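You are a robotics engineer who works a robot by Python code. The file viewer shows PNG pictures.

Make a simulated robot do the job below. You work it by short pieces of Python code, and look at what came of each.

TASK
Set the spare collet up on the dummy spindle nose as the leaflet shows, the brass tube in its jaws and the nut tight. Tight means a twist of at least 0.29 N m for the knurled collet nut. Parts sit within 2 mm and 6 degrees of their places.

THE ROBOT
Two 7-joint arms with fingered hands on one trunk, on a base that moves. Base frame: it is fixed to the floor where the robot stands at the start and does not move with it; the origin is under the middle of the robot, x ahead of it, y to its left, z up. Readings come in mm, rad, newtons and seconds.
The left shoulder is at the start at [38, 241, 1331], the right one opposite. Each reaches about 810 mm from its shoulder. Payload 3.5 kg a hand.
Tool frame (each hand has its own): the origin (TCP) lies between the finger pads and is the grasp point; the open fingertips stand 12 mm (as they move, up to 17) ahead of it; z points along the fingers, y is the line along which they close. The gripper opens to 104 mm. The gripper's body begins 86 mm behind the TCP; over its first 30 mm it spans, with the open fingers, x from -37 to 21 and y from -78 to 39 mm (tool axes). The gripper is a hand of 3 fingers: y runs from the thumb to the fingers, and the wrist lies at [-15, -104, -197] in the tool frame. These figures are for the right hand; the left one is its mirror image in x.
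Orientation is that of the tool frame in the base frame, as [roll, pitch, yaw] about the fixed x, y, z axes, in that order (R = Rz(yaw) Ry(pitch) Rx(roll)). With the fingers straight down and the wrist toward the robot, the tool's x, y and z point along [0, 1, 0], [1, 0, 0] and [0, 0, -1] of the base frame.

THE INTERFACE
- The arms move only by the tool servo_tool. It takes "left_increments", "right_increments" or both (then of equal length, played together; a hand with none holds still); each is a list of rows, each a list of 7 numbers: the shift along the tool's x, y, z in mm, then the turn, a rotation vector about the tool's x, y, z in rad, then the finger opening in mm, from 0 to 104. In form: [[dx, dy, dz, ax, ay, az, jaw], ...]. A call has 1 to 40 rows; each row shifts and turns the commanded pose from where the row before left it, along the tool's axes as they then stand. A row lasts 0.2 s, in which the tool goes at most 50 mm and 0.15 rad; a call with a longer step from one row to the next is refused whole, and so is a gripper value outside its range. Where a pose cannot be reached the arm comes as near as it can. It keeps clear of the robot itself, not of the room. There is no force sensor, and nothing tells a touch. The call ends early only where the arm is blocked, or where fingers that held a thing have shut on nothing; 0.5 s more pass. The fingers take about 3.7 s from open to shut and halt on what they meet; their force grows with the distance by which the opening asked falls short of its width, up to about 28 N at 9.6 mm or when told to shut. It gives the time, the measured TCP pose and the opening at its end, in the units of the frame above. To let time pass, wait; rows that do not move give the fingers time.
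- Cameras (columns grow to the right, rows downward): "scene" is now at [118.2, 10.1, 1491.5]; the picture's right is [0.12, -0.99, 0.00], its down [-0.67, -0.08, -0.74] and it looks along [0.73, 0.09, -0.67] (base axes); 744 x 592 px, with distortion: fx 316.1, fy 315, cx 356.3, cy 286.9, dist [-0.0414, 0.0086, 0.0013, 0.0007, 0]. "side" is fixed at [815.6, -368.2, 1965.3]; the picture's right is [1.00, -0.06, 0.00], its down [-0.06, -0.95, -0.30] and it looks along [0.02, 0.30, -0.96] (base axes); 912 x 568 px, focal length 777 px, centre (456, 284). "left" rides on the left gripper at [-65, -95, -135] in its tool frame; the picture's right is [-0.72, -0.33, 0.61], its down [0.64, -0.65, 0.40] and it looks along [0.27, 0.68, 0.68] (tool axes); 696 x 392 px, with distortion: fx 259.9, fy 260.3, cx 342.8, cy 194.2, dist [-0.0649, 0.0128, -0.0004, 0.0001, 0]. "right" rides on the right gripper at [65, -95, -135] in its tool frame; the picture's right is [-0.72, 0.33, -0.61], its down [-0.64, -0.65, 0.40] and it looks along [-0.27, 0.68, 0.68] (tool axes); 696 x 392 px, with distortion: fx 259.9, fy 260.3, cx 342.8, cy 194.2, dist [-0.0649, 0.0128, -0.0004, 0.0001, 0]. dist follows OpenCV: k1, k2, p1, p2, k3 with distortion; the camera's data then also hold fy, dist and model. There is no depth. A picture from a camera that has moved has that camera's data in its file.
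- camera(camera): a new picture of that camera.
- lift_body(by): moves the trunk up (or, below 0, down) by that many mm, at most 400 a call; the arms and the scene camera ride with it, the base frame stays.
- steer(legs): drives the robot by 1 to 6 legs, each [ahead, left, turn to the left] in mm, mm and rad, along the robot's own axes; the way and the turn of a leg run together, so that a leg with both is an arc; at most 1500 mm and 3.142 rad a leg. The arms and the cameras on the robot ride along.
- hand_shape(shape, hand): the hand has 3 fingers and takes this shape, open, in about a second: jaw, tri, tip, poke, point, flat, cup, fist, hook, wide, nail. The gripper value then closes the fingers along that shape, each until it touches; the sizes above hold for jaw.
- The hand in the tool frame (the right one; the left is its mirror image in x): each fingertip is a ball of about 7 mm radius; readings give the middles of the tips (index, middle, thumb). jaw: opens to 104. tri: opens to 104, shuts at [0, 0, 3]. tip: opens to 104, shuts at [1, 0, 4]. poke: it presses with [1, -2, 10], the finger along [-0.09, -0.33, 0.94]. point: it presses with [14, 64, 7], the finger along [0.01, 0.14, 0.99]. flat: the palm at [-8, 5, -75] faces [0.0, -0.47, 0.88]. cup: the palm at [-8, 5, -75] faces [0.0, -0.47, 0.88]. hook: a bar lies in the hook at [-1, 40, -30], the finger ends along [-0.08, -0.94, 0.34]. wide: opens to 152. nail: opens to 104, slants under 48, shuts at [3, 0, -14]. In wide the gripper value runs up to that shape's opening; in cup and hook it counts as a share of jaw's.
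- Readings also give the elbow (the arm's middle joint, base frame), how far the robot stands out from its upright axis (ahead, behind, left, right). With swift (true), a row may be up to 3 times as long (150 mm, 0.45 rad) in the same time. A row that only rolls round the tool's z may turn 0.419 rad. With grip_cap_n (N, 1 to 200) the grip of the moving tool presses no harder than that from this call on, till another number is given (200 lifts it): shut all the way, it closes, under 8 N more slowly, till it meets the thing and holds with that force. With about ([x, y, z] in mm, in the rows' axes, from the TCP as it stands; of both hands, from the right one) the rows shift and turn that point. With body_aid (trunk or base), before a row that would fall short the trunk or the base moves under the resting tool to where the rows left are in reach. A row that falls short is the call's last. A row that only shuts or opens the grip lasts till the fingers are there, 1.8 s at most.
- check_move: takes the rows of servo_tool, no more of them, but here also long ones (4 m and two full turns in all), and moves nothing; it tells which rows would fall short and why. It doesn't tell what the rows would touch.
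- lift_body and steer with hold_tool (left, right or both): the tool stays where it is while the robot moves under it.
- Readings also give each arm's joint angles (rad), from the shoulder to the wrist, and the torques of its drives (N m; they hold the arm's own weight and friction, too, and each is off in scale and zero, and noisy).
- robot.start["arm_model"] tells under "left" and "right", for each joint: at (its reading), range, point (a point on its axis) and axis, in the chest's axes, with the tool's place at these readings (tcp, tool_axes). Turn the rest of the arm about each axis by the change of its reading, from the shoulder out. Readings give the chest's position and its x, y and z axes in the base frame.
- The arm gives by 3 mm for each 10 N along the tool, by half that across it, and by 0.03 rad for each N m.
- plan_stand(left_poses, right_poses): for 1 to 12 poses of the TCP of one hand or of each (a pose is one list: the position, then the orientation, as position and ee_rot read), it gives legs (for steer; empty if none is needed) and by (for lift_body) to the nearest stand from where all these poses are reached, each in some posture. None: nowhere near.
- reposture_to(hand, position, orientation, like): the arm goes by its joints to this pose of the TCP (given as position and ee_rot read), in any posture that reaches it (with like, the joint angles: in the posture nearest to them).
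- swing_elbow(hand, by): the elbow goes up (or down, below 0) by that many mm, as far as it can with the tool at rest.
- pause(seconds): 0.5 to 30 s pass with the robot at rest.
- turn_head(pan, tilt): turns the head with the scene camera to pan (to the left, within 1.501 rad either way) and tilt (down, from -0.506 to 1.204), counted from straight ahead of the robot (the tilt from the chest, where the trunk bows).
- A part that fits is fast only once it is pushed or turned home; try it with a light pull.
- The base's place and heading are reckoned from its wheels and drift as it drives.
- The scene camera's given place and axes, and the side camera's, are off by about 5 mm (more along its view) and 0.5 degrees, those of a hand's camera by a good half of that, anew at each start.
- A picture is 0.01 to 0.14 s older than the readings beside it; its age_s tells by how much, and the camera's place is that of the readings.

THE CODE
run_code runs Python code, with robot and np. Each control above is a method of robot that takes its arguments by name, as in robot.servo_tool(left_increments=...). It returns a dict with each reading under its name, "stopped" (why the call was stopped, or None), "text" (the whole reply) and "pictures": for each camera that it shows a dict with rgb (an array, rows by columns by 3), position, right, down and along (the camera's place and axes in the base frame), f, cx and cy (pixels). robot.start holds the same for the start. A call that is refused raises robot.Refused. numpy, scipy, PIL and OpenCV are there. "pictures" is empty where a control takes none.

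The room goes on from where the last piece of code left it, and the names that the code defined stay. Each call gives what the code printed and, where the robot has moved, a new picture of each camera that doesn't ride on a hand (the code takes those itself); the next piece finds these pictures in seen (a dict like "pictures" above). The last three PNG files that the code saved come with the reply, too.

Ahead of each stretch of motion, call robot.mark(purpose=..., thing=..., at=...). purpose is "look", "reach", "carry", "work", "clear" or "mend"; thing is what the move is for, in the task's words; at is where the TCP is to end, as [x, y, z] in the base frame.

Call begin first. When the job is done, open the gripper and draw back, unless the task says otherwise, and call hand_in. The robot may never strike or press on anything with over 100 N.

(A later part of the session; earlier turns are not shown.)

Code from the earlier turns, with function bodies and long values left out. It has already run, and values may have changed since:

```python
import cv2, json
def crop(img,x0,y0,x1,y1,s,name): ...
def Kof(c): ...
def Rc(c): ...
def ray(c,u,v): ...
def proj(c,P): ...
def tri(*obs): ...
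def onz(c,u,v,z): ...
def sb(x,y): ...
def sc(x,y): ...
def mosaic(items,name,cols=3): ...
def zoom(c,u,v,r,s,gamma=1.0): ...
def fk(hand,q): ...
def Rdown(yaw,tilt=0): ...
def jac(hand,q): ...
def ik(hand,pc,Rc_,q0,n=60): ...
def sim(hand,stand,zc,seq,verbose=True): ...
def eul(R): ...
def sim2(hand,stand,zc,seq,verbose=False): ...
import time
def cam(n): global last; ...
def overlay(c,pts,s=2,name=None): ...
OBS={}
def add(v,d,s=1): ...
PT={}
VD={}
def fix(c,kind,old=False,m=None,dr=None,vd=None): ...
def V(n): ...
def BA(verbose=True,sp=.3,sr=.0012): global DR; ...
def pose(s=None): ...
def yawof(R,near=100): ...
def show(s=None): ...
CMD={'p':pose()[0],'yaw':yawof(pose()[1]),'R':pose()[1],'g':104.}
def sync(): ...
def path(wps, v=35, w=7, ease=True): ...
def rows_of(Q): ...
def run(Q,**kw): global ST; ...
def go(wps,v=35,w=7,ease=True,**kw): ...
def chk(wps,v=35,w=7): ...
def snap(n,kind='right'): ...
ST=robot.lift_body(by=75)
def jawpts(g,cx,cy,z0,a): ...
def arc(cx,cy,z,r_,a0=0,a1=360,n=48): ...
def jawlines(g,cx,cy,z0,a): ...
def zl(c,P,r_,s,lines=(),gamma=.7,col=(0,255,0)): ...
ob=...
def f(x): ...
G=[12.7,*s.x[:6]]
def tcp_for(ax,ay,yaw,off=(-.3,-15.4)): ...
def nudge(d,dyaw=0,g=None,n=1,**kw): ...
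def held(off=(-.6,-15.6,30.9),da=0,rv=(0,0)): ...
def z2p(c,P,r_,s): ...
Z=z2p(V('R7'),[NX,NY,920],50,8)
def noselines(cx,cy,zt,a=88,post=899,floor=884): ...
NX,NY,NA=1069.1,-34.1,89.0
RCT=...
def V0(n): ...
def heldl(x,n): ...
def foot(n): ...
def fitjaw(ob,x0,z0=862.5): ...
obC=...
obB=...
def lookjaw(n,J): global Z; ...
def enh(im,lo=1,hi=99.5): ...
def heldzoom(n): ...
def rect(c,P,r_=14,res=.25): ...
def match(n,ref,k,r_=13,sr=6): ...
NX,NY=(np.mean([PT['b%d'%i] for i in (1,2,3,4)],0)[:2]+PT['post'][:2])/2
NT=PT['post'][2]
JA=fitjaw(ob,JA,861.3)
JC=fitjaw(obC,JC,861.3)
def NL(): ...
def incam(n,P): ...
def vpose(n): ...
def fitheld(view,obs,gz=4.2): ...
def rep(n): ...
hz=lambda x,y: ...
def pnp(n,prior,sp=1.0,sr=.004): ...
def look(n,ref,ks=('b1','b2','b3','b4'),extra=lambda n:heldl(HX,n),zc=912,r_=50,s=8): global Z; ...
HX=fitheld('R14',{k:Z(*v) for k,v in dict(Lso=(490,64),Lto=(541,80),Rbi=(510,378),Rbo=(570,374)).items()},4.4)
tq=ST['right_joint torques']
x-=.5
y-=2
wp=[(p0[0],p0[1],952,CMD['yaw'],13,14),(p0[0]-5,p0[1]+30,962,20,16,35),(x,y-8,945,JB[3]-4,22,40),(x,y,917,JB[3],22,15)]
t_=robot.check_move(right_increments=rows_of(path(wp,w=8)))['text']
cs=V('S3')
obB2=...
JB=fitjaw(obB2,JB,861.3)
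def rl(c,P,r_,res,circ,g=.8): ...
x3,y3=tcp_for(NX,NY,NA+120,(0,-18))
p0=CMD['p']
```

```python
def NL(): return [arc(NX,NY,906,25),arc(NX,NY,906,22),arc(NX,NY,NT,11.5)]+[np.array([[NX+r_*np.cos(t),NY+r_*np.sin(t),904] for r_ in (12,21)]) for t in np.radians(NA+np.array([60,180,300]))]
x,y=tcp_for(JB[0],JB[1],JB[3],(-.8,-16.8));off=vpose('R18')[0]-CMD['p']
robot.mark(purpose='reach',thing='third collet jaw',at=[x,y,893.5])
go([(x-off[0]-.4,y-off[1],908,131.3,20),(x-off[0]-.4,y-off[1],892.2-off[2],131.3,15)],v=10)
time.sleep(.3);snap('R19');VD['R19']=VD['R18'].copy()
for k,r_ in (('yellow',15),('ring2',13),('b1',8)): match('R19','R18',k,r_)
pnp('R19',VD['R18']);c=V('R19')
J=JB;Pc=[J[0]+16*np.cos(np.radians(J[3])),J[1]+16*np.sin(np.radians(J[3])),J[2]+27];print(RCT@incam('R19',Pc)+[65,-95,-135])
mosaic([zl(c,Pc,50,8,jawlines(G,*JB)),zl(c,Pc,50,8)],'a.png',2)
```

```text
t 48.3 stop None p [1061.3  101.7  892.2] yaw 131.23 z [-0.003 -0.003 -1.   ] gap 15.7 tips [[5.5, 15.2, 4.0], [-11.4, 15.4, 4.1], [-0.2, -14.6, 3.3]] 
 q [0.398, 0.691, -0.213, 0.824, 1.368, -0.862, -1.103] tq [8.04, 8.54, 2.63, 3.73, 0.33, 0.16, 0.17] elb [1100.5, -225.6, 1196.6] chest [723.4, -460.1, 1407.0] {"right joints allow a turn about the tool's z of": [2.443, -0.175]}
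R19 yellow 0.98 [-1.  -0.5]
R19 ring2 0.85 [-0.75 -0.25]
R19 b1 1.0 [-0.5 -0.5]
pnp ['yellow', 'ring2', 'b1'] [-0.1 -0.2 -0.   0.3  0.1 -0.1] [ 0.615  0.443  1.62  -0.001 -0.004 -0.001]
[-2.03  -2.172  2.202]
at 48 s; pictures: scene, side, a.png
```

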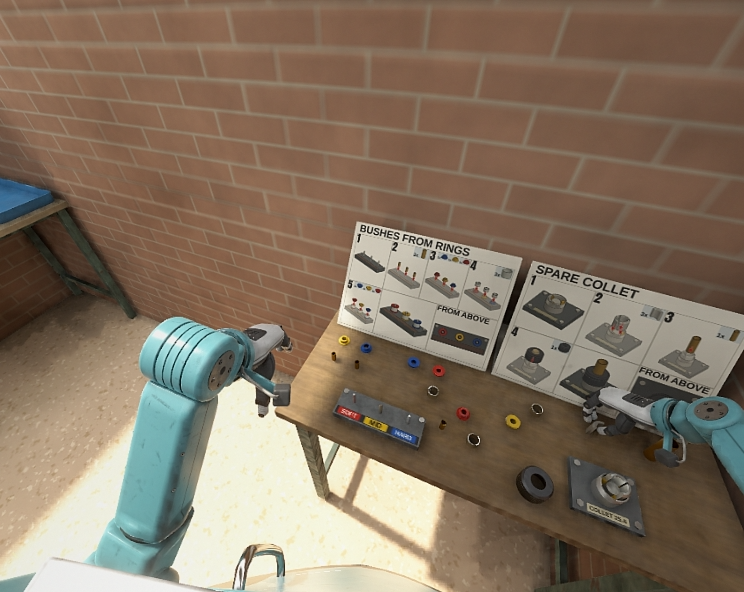

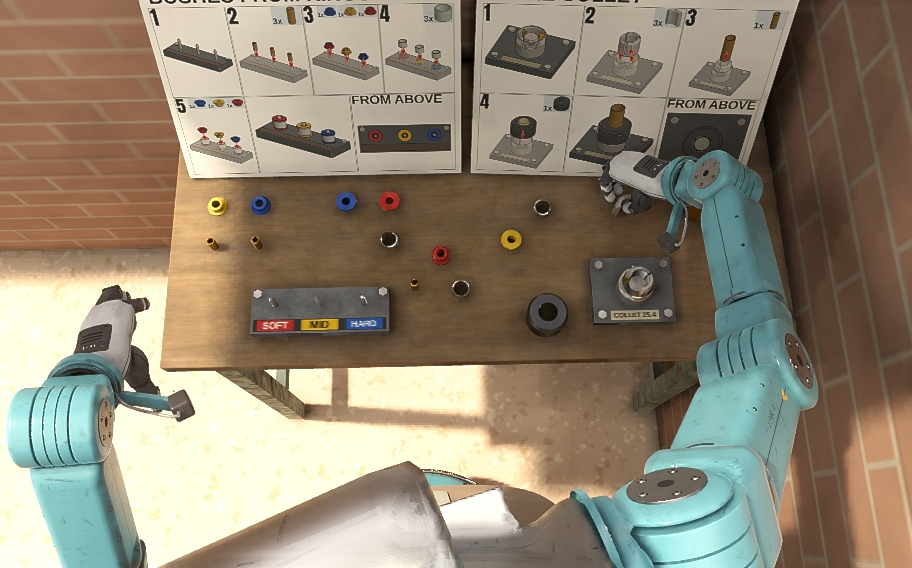

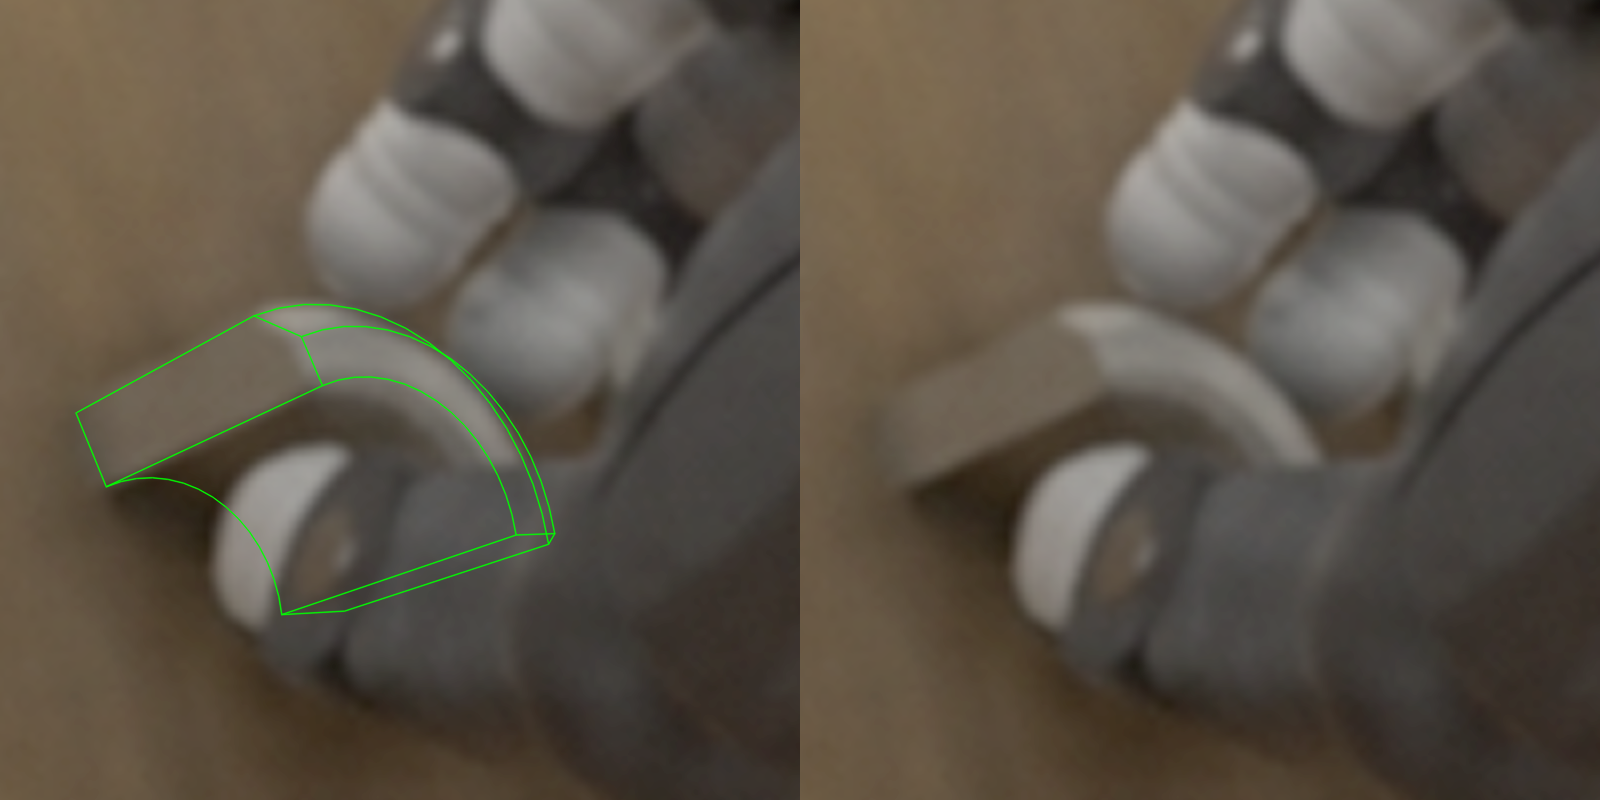

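```python
q_=CMD['p']+CMD['R']@[-.8,-1.0,-1.0]
run(np.array([[*q_,131.3,15],[*q_,131.3,0]]),grip_cap_n=7)
assert 1.0<ST['right_finger_gap']<7
snap('R20');VD['R20']=VD['R19'].copy()
for k,r_ in (('yellow',15),('ring2',13),('b1',8)): match('R20','R18',k,r_)
pnp('R20',VD['R19']);print(RCT@incam('R20',Pc)+[65,-95,-135])
robot.mark(purpose='carry',thing='third collet jaw',at=[x3,y3,921])
p0=CMD['p'];go([(p0[0],p0[1],925,131.3,0,15),(p0[0],p0[1]-15,955,135,0,30),(x3,y3+50,972,160,0,40),(x3,y3,972,NA+118,0,40),(x3,y3,962,NA+120,0,12)],w=8)
time.sleep(.3);c=snap('R21');_=overlay(c,list(PT.values()),2,'b.png')
mosaic([zl(c,[NX,NY,912],48,8,NL()),heldzoom('R21'),heldzoom('R20')],'a.png',2)
```

```text
t 50.0 stop None p [1063.5  101.6  894. ] yaw 131.23 z [-0.001 -0.002 -1.   ] gap 2.1 tips [[6.1, 8.3, 4.4], [-10.9, 6.4, 3.2], [0.6, -8.3, 3.0]] 
 q [0.396, 0.696, -0.211, 0.829, 1.37, -0.866, -1.101] tq [8.13, 8.94, 2.53, 3.79, 0.37, 0.13, 0.17] elb [1102.0, -221.5, 1198.3] chest [723.4, -460.0, 1407.0] {"right joints allow a turn about the tool's z of": [2.443, -0.175]}
R20 yellow 0.98 [ 1.   -0.25]
R20 ring2 0.83 [ 0.5  -0.25]
R20 b1 0.99 [0.25 0.25]
pnp ['yellow', 'ring2', 'b1'] [-0.1 -0.3  0.   0.4  0.  -0. ] [ 0.972  0.511  1.253  0.    -0.006  0.002]
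[-0.337 -0.668  4.211]
t 53.4 stop None p [1052.2  -40.2  962.3] yaw 208.87 z [-0.001 -0.001 -1.   ] gap 1.9 tips [[6.1, 8.3, 4.4], [-11.1, 6.4, 4.6], [0.6, -8.3, 3.0]] 
 q [0.293, 0.93, -0.346, 1.215, 1.597, -1.599, -1.963] tq [6.23, 9.68, 3.81, 2.76, 0.44, -0.36, 0.13] elb [1160.8, -243.7, 1233.0] chest [723.4, -460.6, 1407.4] {"right joints allow a turn about the tool's z of": [6.109, -1.571]}
at 53 s; pictures: scene, side, b.png, a.png
```

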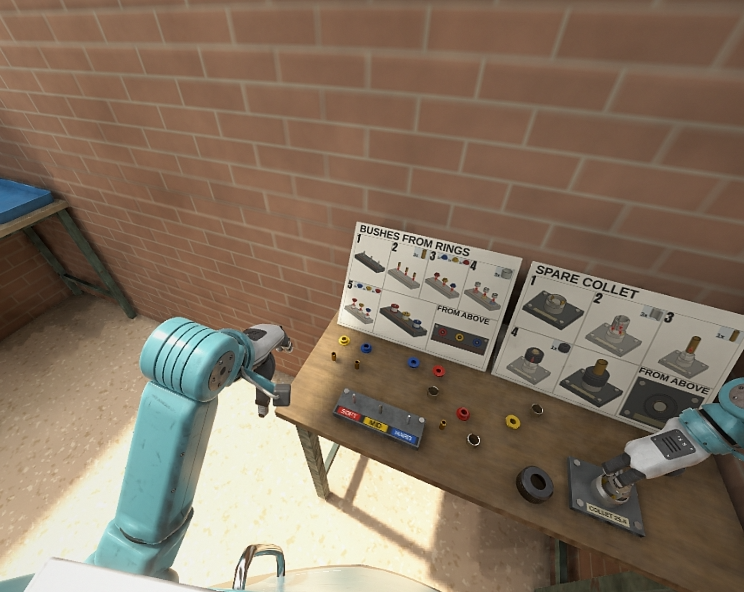

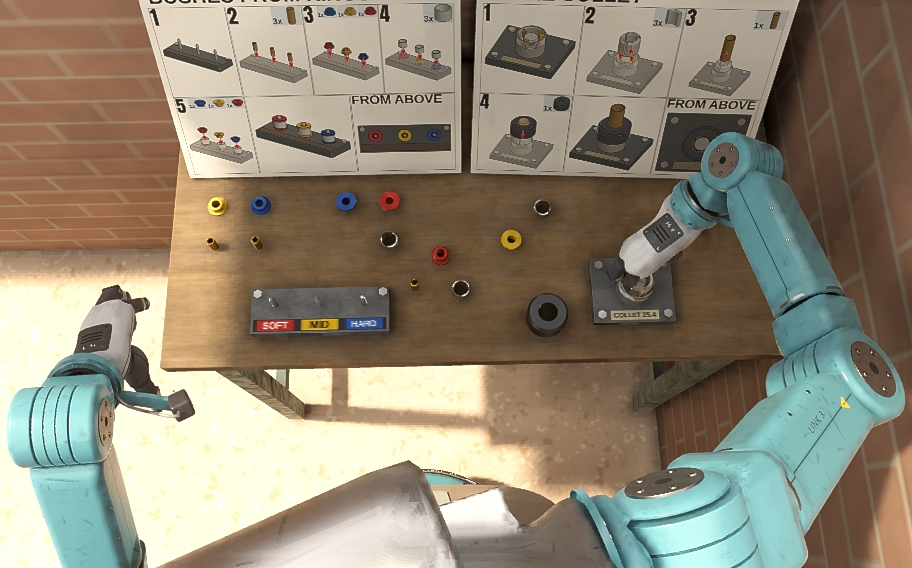

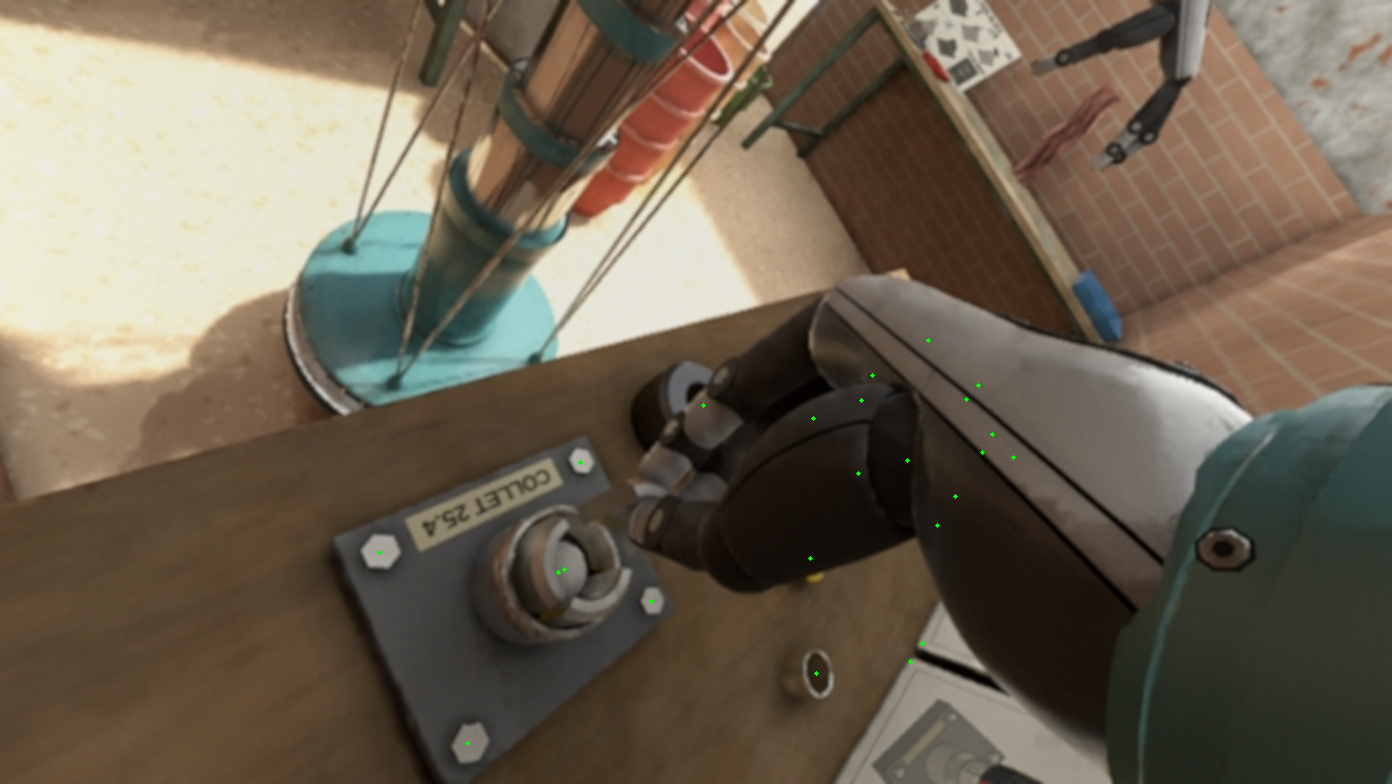

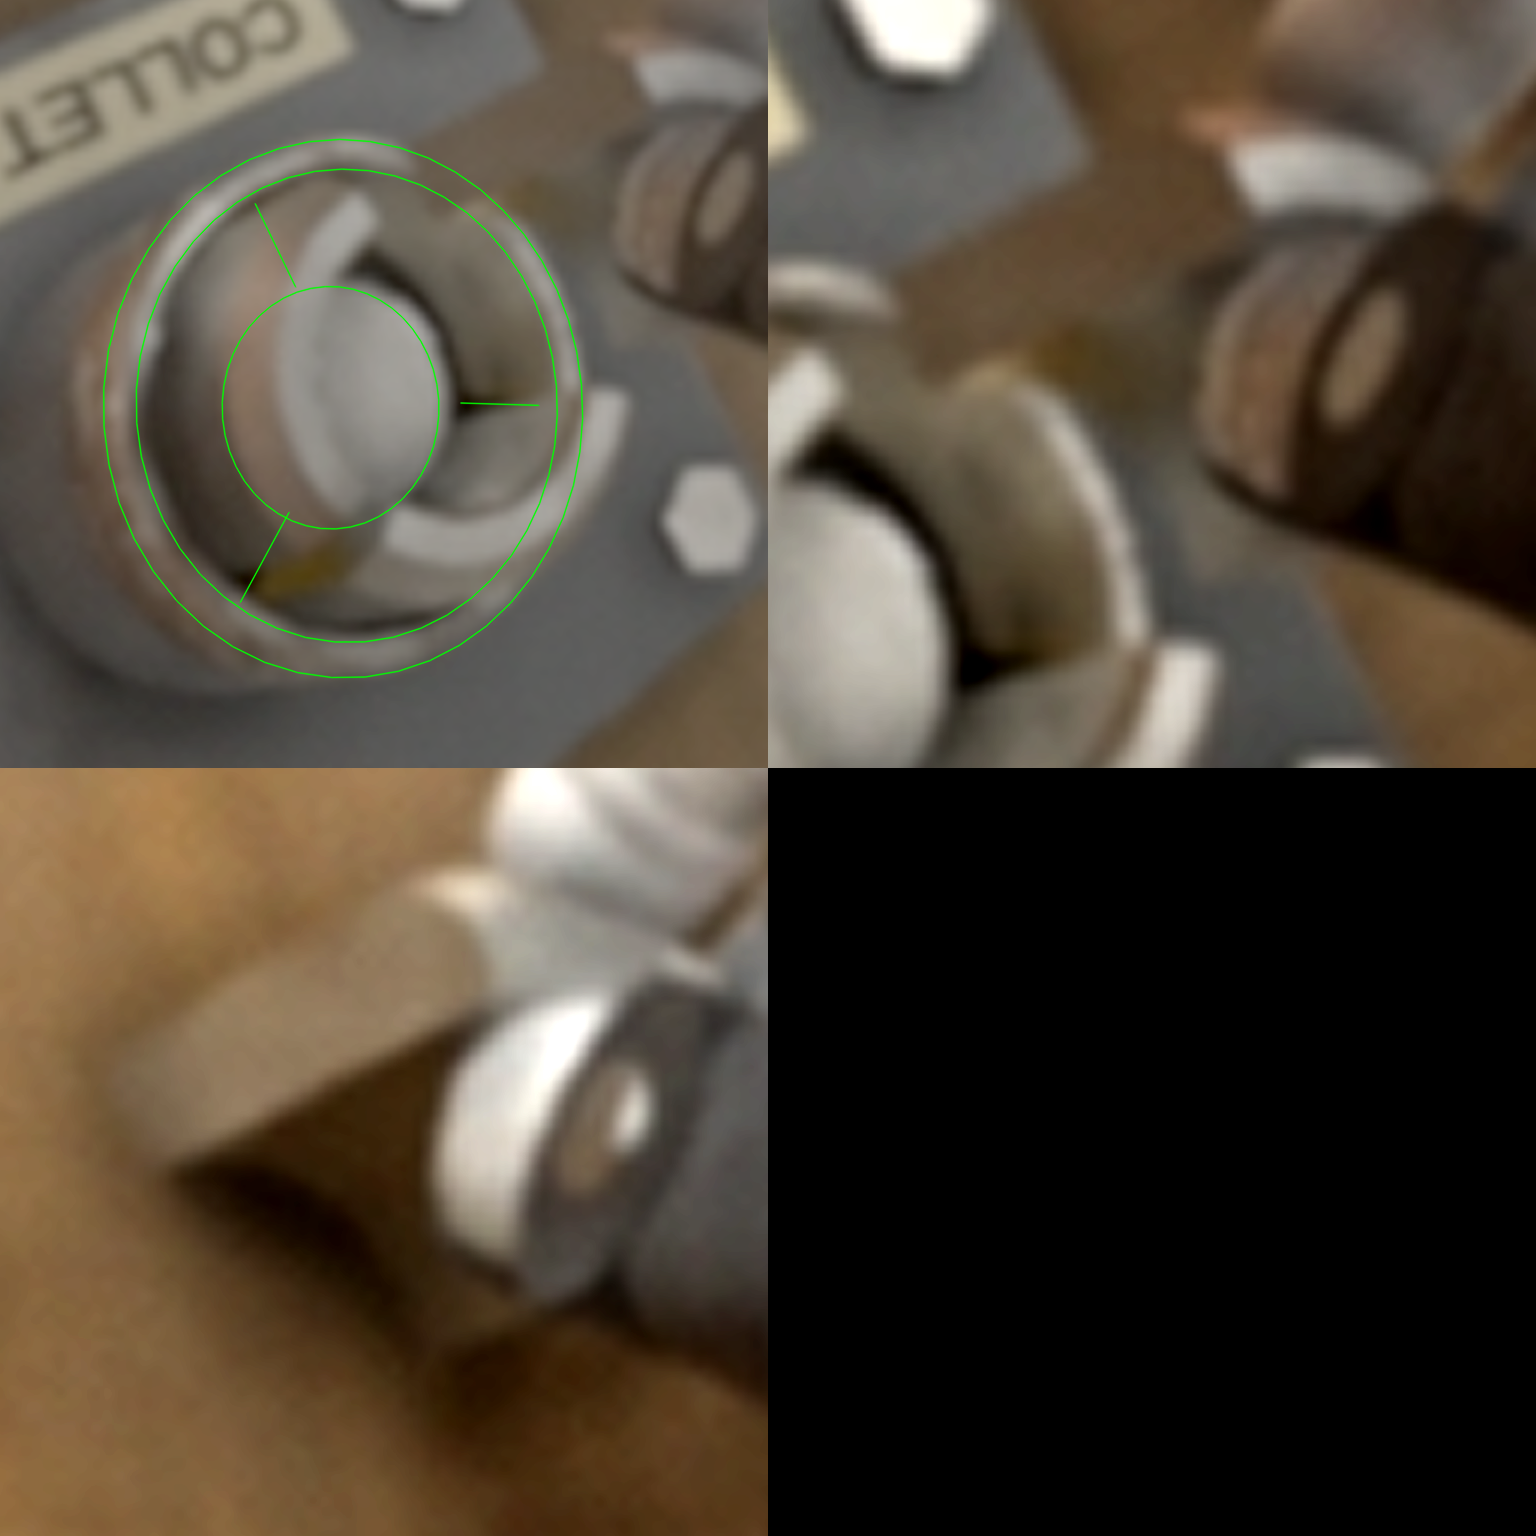

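```python
add('R21',dict(ring2=(818,674)),2)
for k,ref in (('b1','R13'),('b2','R13'),('b3','R7'),('b4','R7')): match('R21',ref,k,8)
OBS[('R18','post')]=tuple(proj(V('R18'),[NX+.15,NY+.15,NT])[0])
BA(sp=1.0,sr=.004)
NX,NY=(np.mean([PT['b%d'%i] for i in (1,2,3,4)],0)[:2]+PT['post'][:2])/2;NT=PT['post'][2];print('\n',NX,NY,NT)
JA=fitjaw(ob,JA,861.3);JC=fitjaw(obC,JC,861.3);JB=fitjaw(obB2,JB,861.3)
for n,J in (('R5',JA),('R12',JC),('R20',JB)):
    q=incam(n,[J[0]+16*np.cos(np.radians(J[3])),J[1]+16*np.sin(np.radians(J[3])),J[2]+27]);print(n,RCT@q+[65,-95,-135])
HXC=HX.copy()
for n in ('R14','R16','R17'): rep(n)
HX=fitheld('R21',{k:hz(*v) for k,v in dict(Lbi=(163,392),Lso=(408,120),Lto=(458,148),Rbi=(432,582)).items()},5.3);rep('R21')
mosaic([zl(V('R21'),[NX,NY,925],45,9,NL()+heldl(HX,'R21')),zl(V('R21'),[NX,NY,915],45,9,jawlines(G,NX,NY,890,NA)+jawlines(G,NX,NY,890,NA-120))],'a.png',2)
```

```text
R21 b1 0.97 [-1.  0.]
R21 b2 0.97 [-1.25  0.75]
R21 b3 0.97 [-1.25 -0.25]
R21 b4 0.98 [-1.25 -0.5 ]
S rms 0.28 []
C0 rms 0.12 []
R0 rms 0.33 []
L0 rms 0.41 []
R1 rms 0.36 []
C1 rms 0.34 []
L1 rms 0.30 []
R3 rms 0.14 []
R5 rms 0.15 []
R7 rms 0.25 []
R11 rms 0.19 []
R12 rms 0.28 []
R13 rms 0.14 []
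R14 rms 0.12 []
R15 rms 0.06 []
R16 rms 0.09 []
R17 rms 0.16 []
R18 rms 0.05 []
R19 rms 0.05 []
R20 rms 0.08 []
R21 rms 0.22 []
{'side': array([ 3.294,  0.125, -2.801,  0.002, -0.001, -0.004]), 'scene': array([ 0.838, -3.395, -0.346, -0.007, -0.008, -0.001]), 'right': array([-0.423, -2.235,  1.953, -0.001,  0.001,  0.003]), 'left': array([ 0.403,  1.425,  0.818, -0.001, -0.003,  0.004])} [-31.248  13.115   0.025]
b1 [1021.1    5.9  876.8]; b2 [1116.6    4.6  877. ]; b3 [1115.8  -71.2  876.9]; b4 [1019.9  -70.2  876.5]; blue2 [513.4 125.4 868.6]; blueflat [645.2 123.2 870. ]; boltL [519.2 -23.3 881.8]; boltR [701.9 -26.1 882.3]; brass1 [446.1  60.5 883. ]; brass2 [512.2  60.2 883.1]; brass3 [748.2 -14.5 884. ]; l1BL [403.3 175.  863.1]; l1BR [823.6 164.9 869.1]; l2BL [838.7 168.9 861.9]; l2BR [1259.8  140.8  863.2]; nut [939.  -67.9 892.5]; post [1068.6  -32.6  901.4]; red [787.7  34.4 869.6]; redflat [711.8 121.9 870.2]; ring [815.9 -23.9 875.5]; ring2 [944.3 100.9 875.6]; ring3 [711.1  56.7 875.5]; tube [1179.    88.4  926.2]; yel2 [447.4 126.2 868.4]; yellow [894.7  52.4 871.2]; 
 1068.4999791013151 -32.655587272251196 901.4475601630456
[827.835  85.414 861.368 123.144] [-0.2  0.1  0.2 -0.1 -0.   0.1  0.1 -0.1 -0.2  0.5 -0.  -0.1 -0.4 -0.2  0.1  0.  -0.2  0.1 -0.1 -0.1 -0.1  0.4  0.1 -0.5 -0.  -0.1  0.1]
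[866.53  -82.223 861.301 112.117] [-0.2  0.7  0.3  0.  -0.1 -0.2  0.1 -0.3 -0.1  0.2 -0.1 -0.2  0.  -0.1  0. ]
[1071.978   91.566  861.011  131.373] [ 0.4 -0.8  1.2 -0.8  2.  -1.4 -0.1  0.  -0.1  0.   0.3 -0.  -1.1  0.2 -0.9 -0.1 -0.  -0.1  0.5 -0.4 -0.3 -0.2 -0.3]
R5 [-0.499 -0.869  3.888]
R12 [-1.843  0.552  4.56 ]
R20 [-0.61  -0.193  5.395]
R14 foot [  2.07   -2.001 908.77 ] top [  3.843  -3.263 943.402] yaw 328.5 tcp [1089.198  -44.227  939.176] cmd [1052.974  -40.739  962.   ]
R16 foot [ -0.678   0.456 910.796] top [  1.241  -0.778 945.421] yaw 328.6 tcp [1086.59   -41.722  941.131] cmd [1052.974  -40.739  962.   ]
R17 foot [ -0.181   0.626 894.867] top [  1.712  -0.674 929.491] yaw 328.7 tcp [1087.072  -41.594  925.198] cmd [1052.974  -40.739  962.   ]
held [ -0.004 -19.637  31.67    2.372   0.174  -0.054] res [ 1.  -0.4 -2.5  0.   2.1  0.1 -0.4  0.3  0.8  0.1 -0.   0.6 -0.7  0.1]
R21 foot [ -0.658   0.999 929.833] top [ -1.997   0.505 964.504] yaw 208.8 tcp [1050.603  -41.015  961.517] cmd [1052.974  -40.739  962.   ]
at 53 s; pictures: a.png
```

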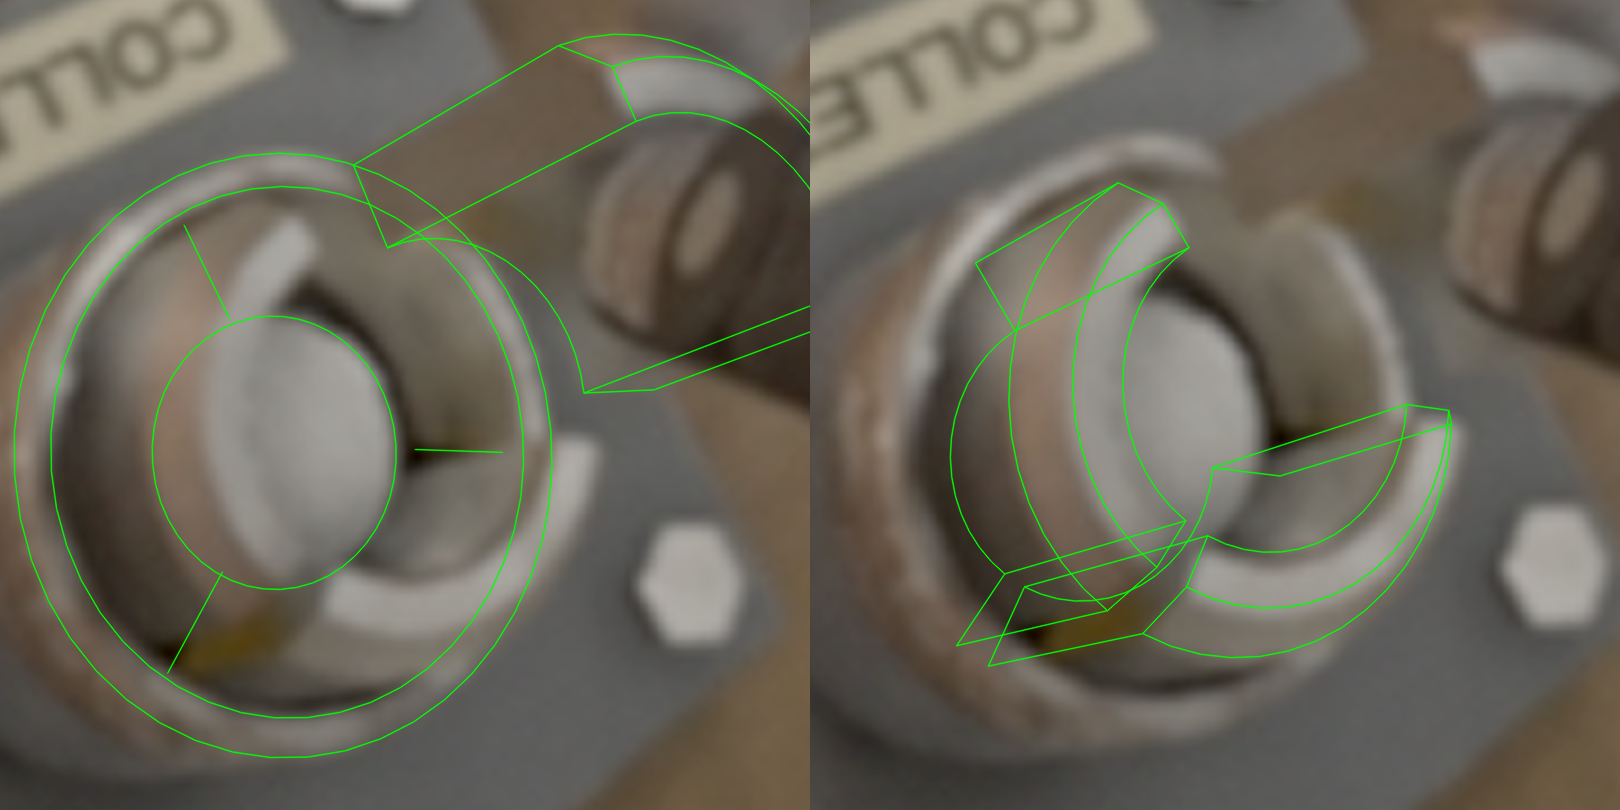

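```python
p0=CMD['p'].copy();go([(p0[0]+.9,p0[1]-1.1,960,209.2,0,2),(p0[0]+.9,p0[1]-1.1,942.5,209.2,0,6)]);look('R22','R21',('b1','b2','b3','b4','ring2'))
```

```text
t 55.0 stop None p [1054.8  -40.3  944.5] yaw 209.38 z [ 0.001 -0.001 -1.   ] gap 1.9 tips [[6.1, 8.3, 4.4], [-11.1, 6.4, 4.6], [0.6, -8.3, 3.0]] 
 q [0.302, 0.901, -0.363, 1.15, 1.573, -1.583, -2.019] tq [7.1, 9.44, 3.31, 2.35, 0.42, -0.42, 0.12] elb [1154.9, -239.4, 1226.8] chest [723.5, -460.7, 1407.4] {"right joints allow a turn about the tool's z of": [6.109, -1.571]}
R22 b1 0.99 [ 0.75 -1.  ]
R22 b2 0.99 [ 0.25 -1.  ]
R22 b3 0.99 [ 0.25 -0.75]
R22 b4 1.0 [ 0.5  -0.75]
R22 ring2 0.85 [ 1.25 -1.75]
pnp ['b1', 'b2', 'b3', 'b4', 'ring2'] [ 0.2  0.  -0.3 -0.1 -0.1  0.   0.3  0.3  0.  -0.3] [-0.328  0.376 -0.182  0.001  0.002 -0.001]
R22 foot [  2.03   -1.18  910.778] top [  0.805  -1.662 945.453] yaw 209.3 tcp [1053.466  -43.308  942.523] cmd [1053.874  -41.839  942.5  ]
at 55 s; pictures: scene, side, a.png
```

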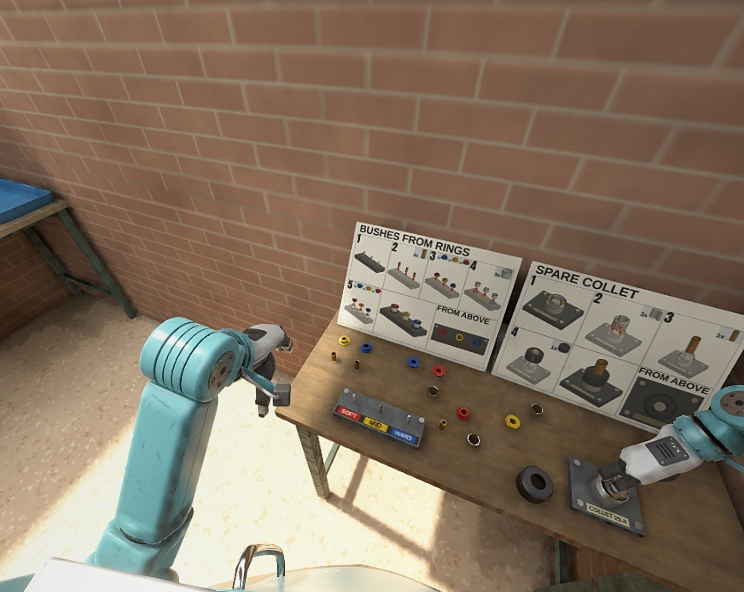

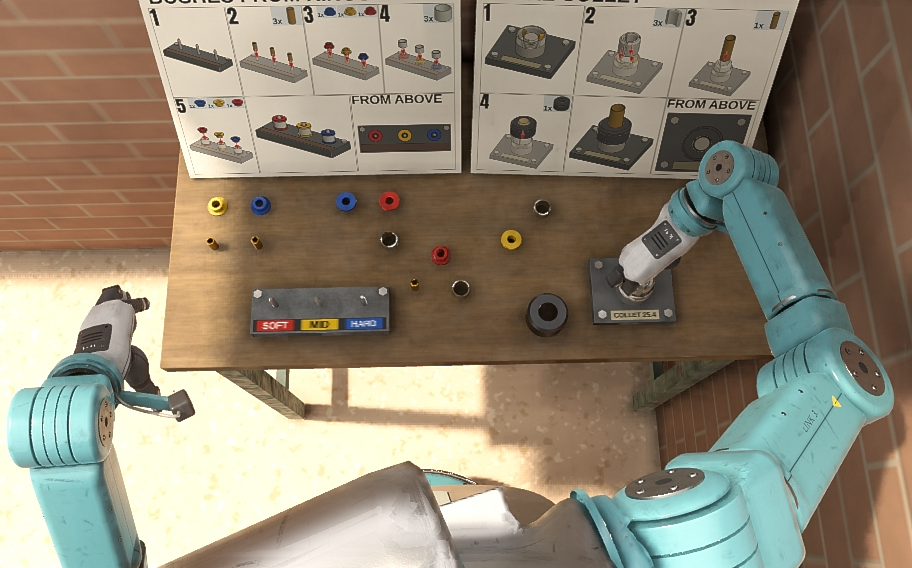

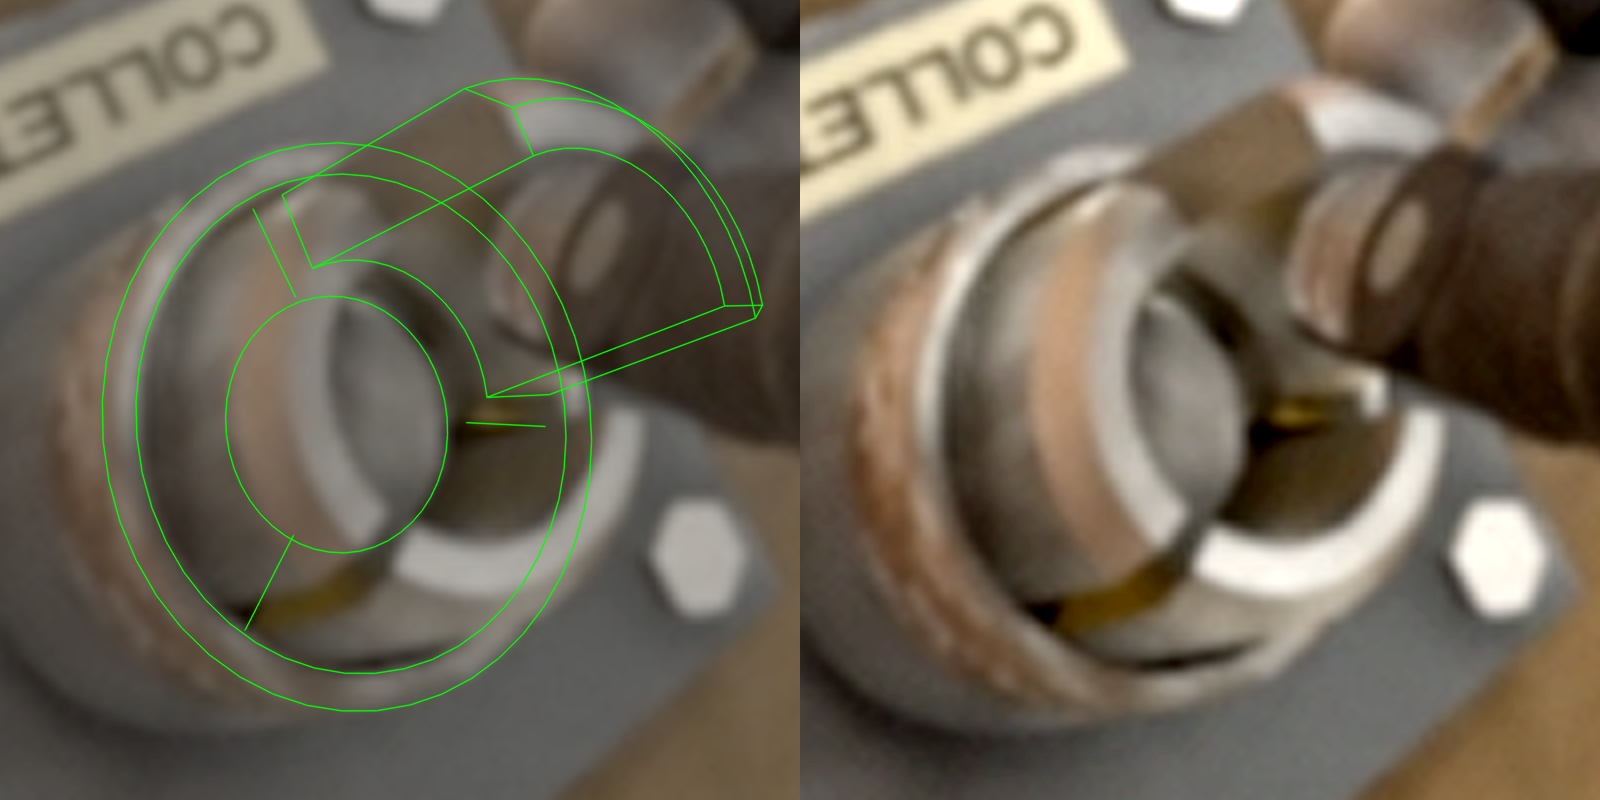

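```python
p0=CMD['p'].copy();run(np.array([[p0[0]-1.4,p0[1]+.9,p0[2]-dz,209.1,0] for dz in (1,3,5.5,8)]));look('R23','R21',('b1','b2','b3','b4','ring2'))
```

```text
t 56.1 stop None p [1052.2  -40.6  935.7] yaw 209.27 z [ 0.001  0.    -1.   ] gap 1.9 tips [[6.1, 8.3, 4.4], [-11.1, 6.4, 4.6], [0.6, -8.3, 3.0]] 
 q [0.316, 0.88, -0.374, 1.119, 1.559, -1.576, -2.033] tq [6.74, 9.07, 3.32, 2.63, 0.45, -0.38, 0.09] elb [1144.0, -241.1, 1224.3] chest [723.4, -460.7, 1407.4] {"right joints allow a turn about the tool's z of": [5.934, -1.396]}
R23 b1 0.99 [0.   0.75]
R23 b2 0.99 [0.  0.5]
R23 b3 0.99 [-0.25  0.5 ]
R23 b4 0.99 [-0.25  0.75]
R23 ring2 0.87 [0.   0.75]
pnp ['b1', 'b2', 'b3', 'b4', 'ring2'] [ 0.2  0.  -0.2 -0.2 -0.2  0.1  0.2  0.3 -0.  -0.2] [-0.963 -0.05   0.176  0.004 -0.    -0.001]
R23 foot [ -0.769   0.246 903.166] top [ -2.049  -0.25  937.839] yaw 209.3 tcp [1050.612  -41.887  934.88 ] cmd [1052.474  -40.939  934.5  ]
at 56 s; pictures: scene, side, a.png
```

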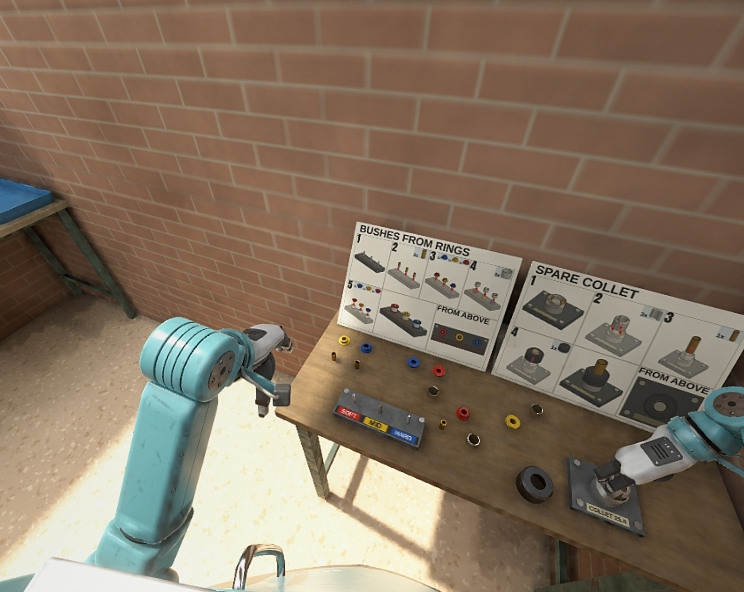

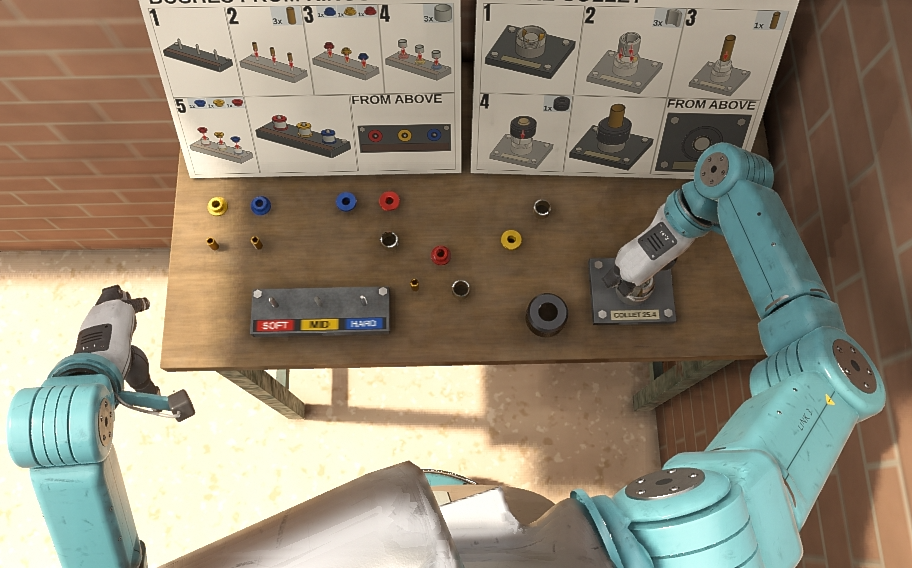

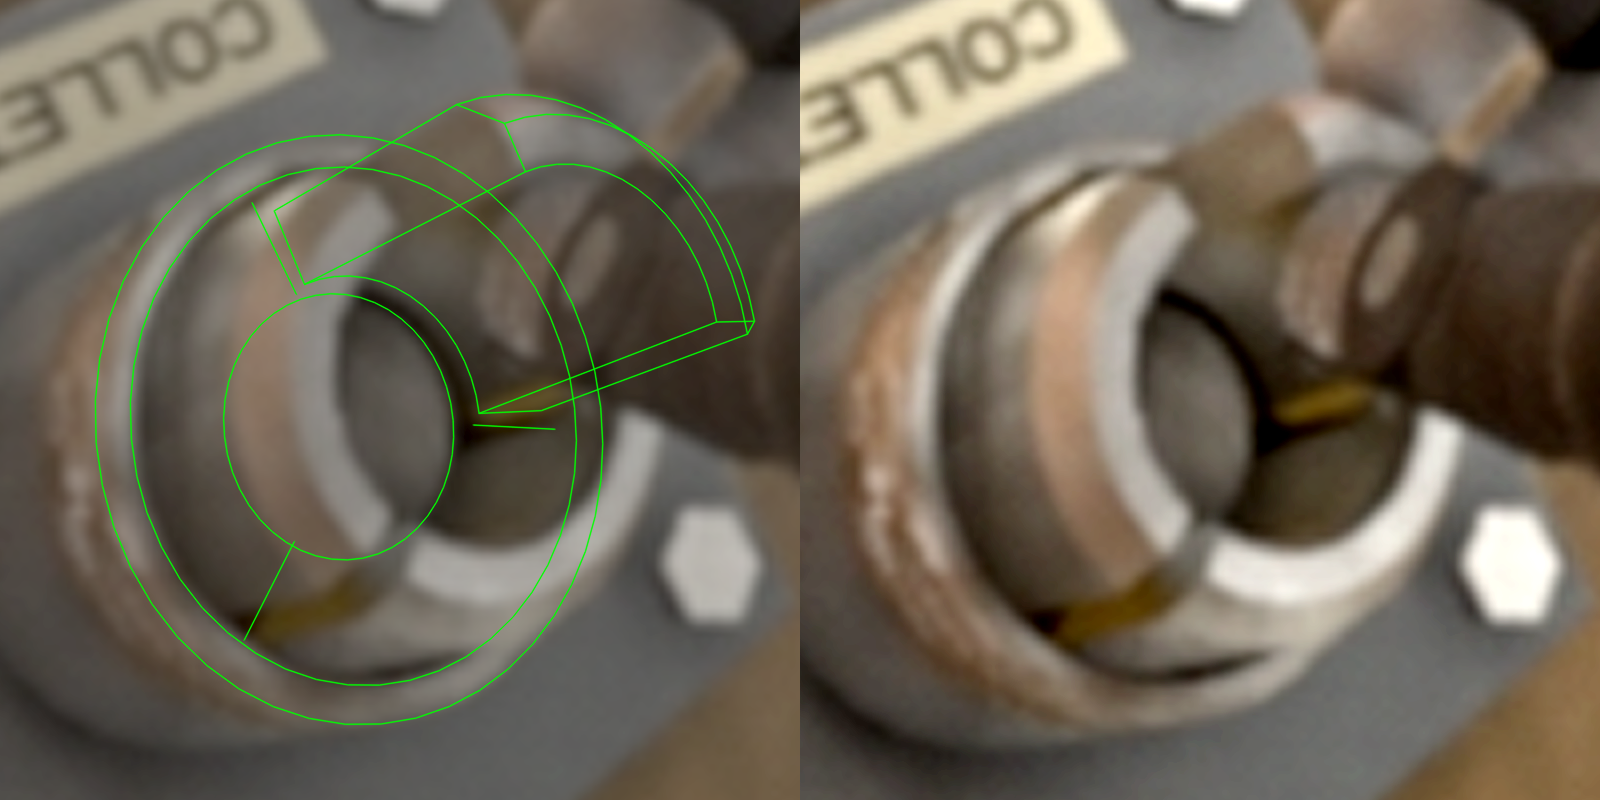

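```python
nudge([0.7,0.1,-12.5],n=4);look('R24','R21',('b1','b2','b3','b4'))
```

```text
t 57.2 stop None p [1054.9  -40.6  923.3] yaw 209.27 z [ 0.001  0.    -1.   ] gap 1.9 tips [[6.1, 8.3, 4.4], [-11.1, 6.4, 4.6], [0.6, -8.3, 3.0]] 
 q [0.33, 0.857, -0.386, 1.065, 1.543, -1.566, -2.072] tq [6.66, 9.09, 3.32, 2.51, 0.38, -0.41, 0.1] elb [1138.2, -237.2, 1218.7] chest [723.4, -460.7, 1407.4] {"right joints allow a turn about the tool's z of": [3.491, -1.396]}
R24 b1 0.98 [0.25 0.  ]
R24 b2 0.99 [0.25 0.  ]
R24 b3 0.99 [0.25 0.  ]
R24 b4 0.99 [0.25 0.  ]
pnp ['b1', 'b2', 'b3', 'b4'] [ 0.1 -0.1 -0.1 -0.2 -0.1  0.1  0.2  0.2] [-0.686  0.025  0.43   0.001  0.002  0.001]
R24 foot [  1.163   0.161 891.462] top [ -0.081  -0.373 926.135] yaw 209.1 tcp [1052.554  -41.966  923.182] cmd [1053.174  -40.839  922.   ]
at 57 s; pictures: scene, side, a.png
```

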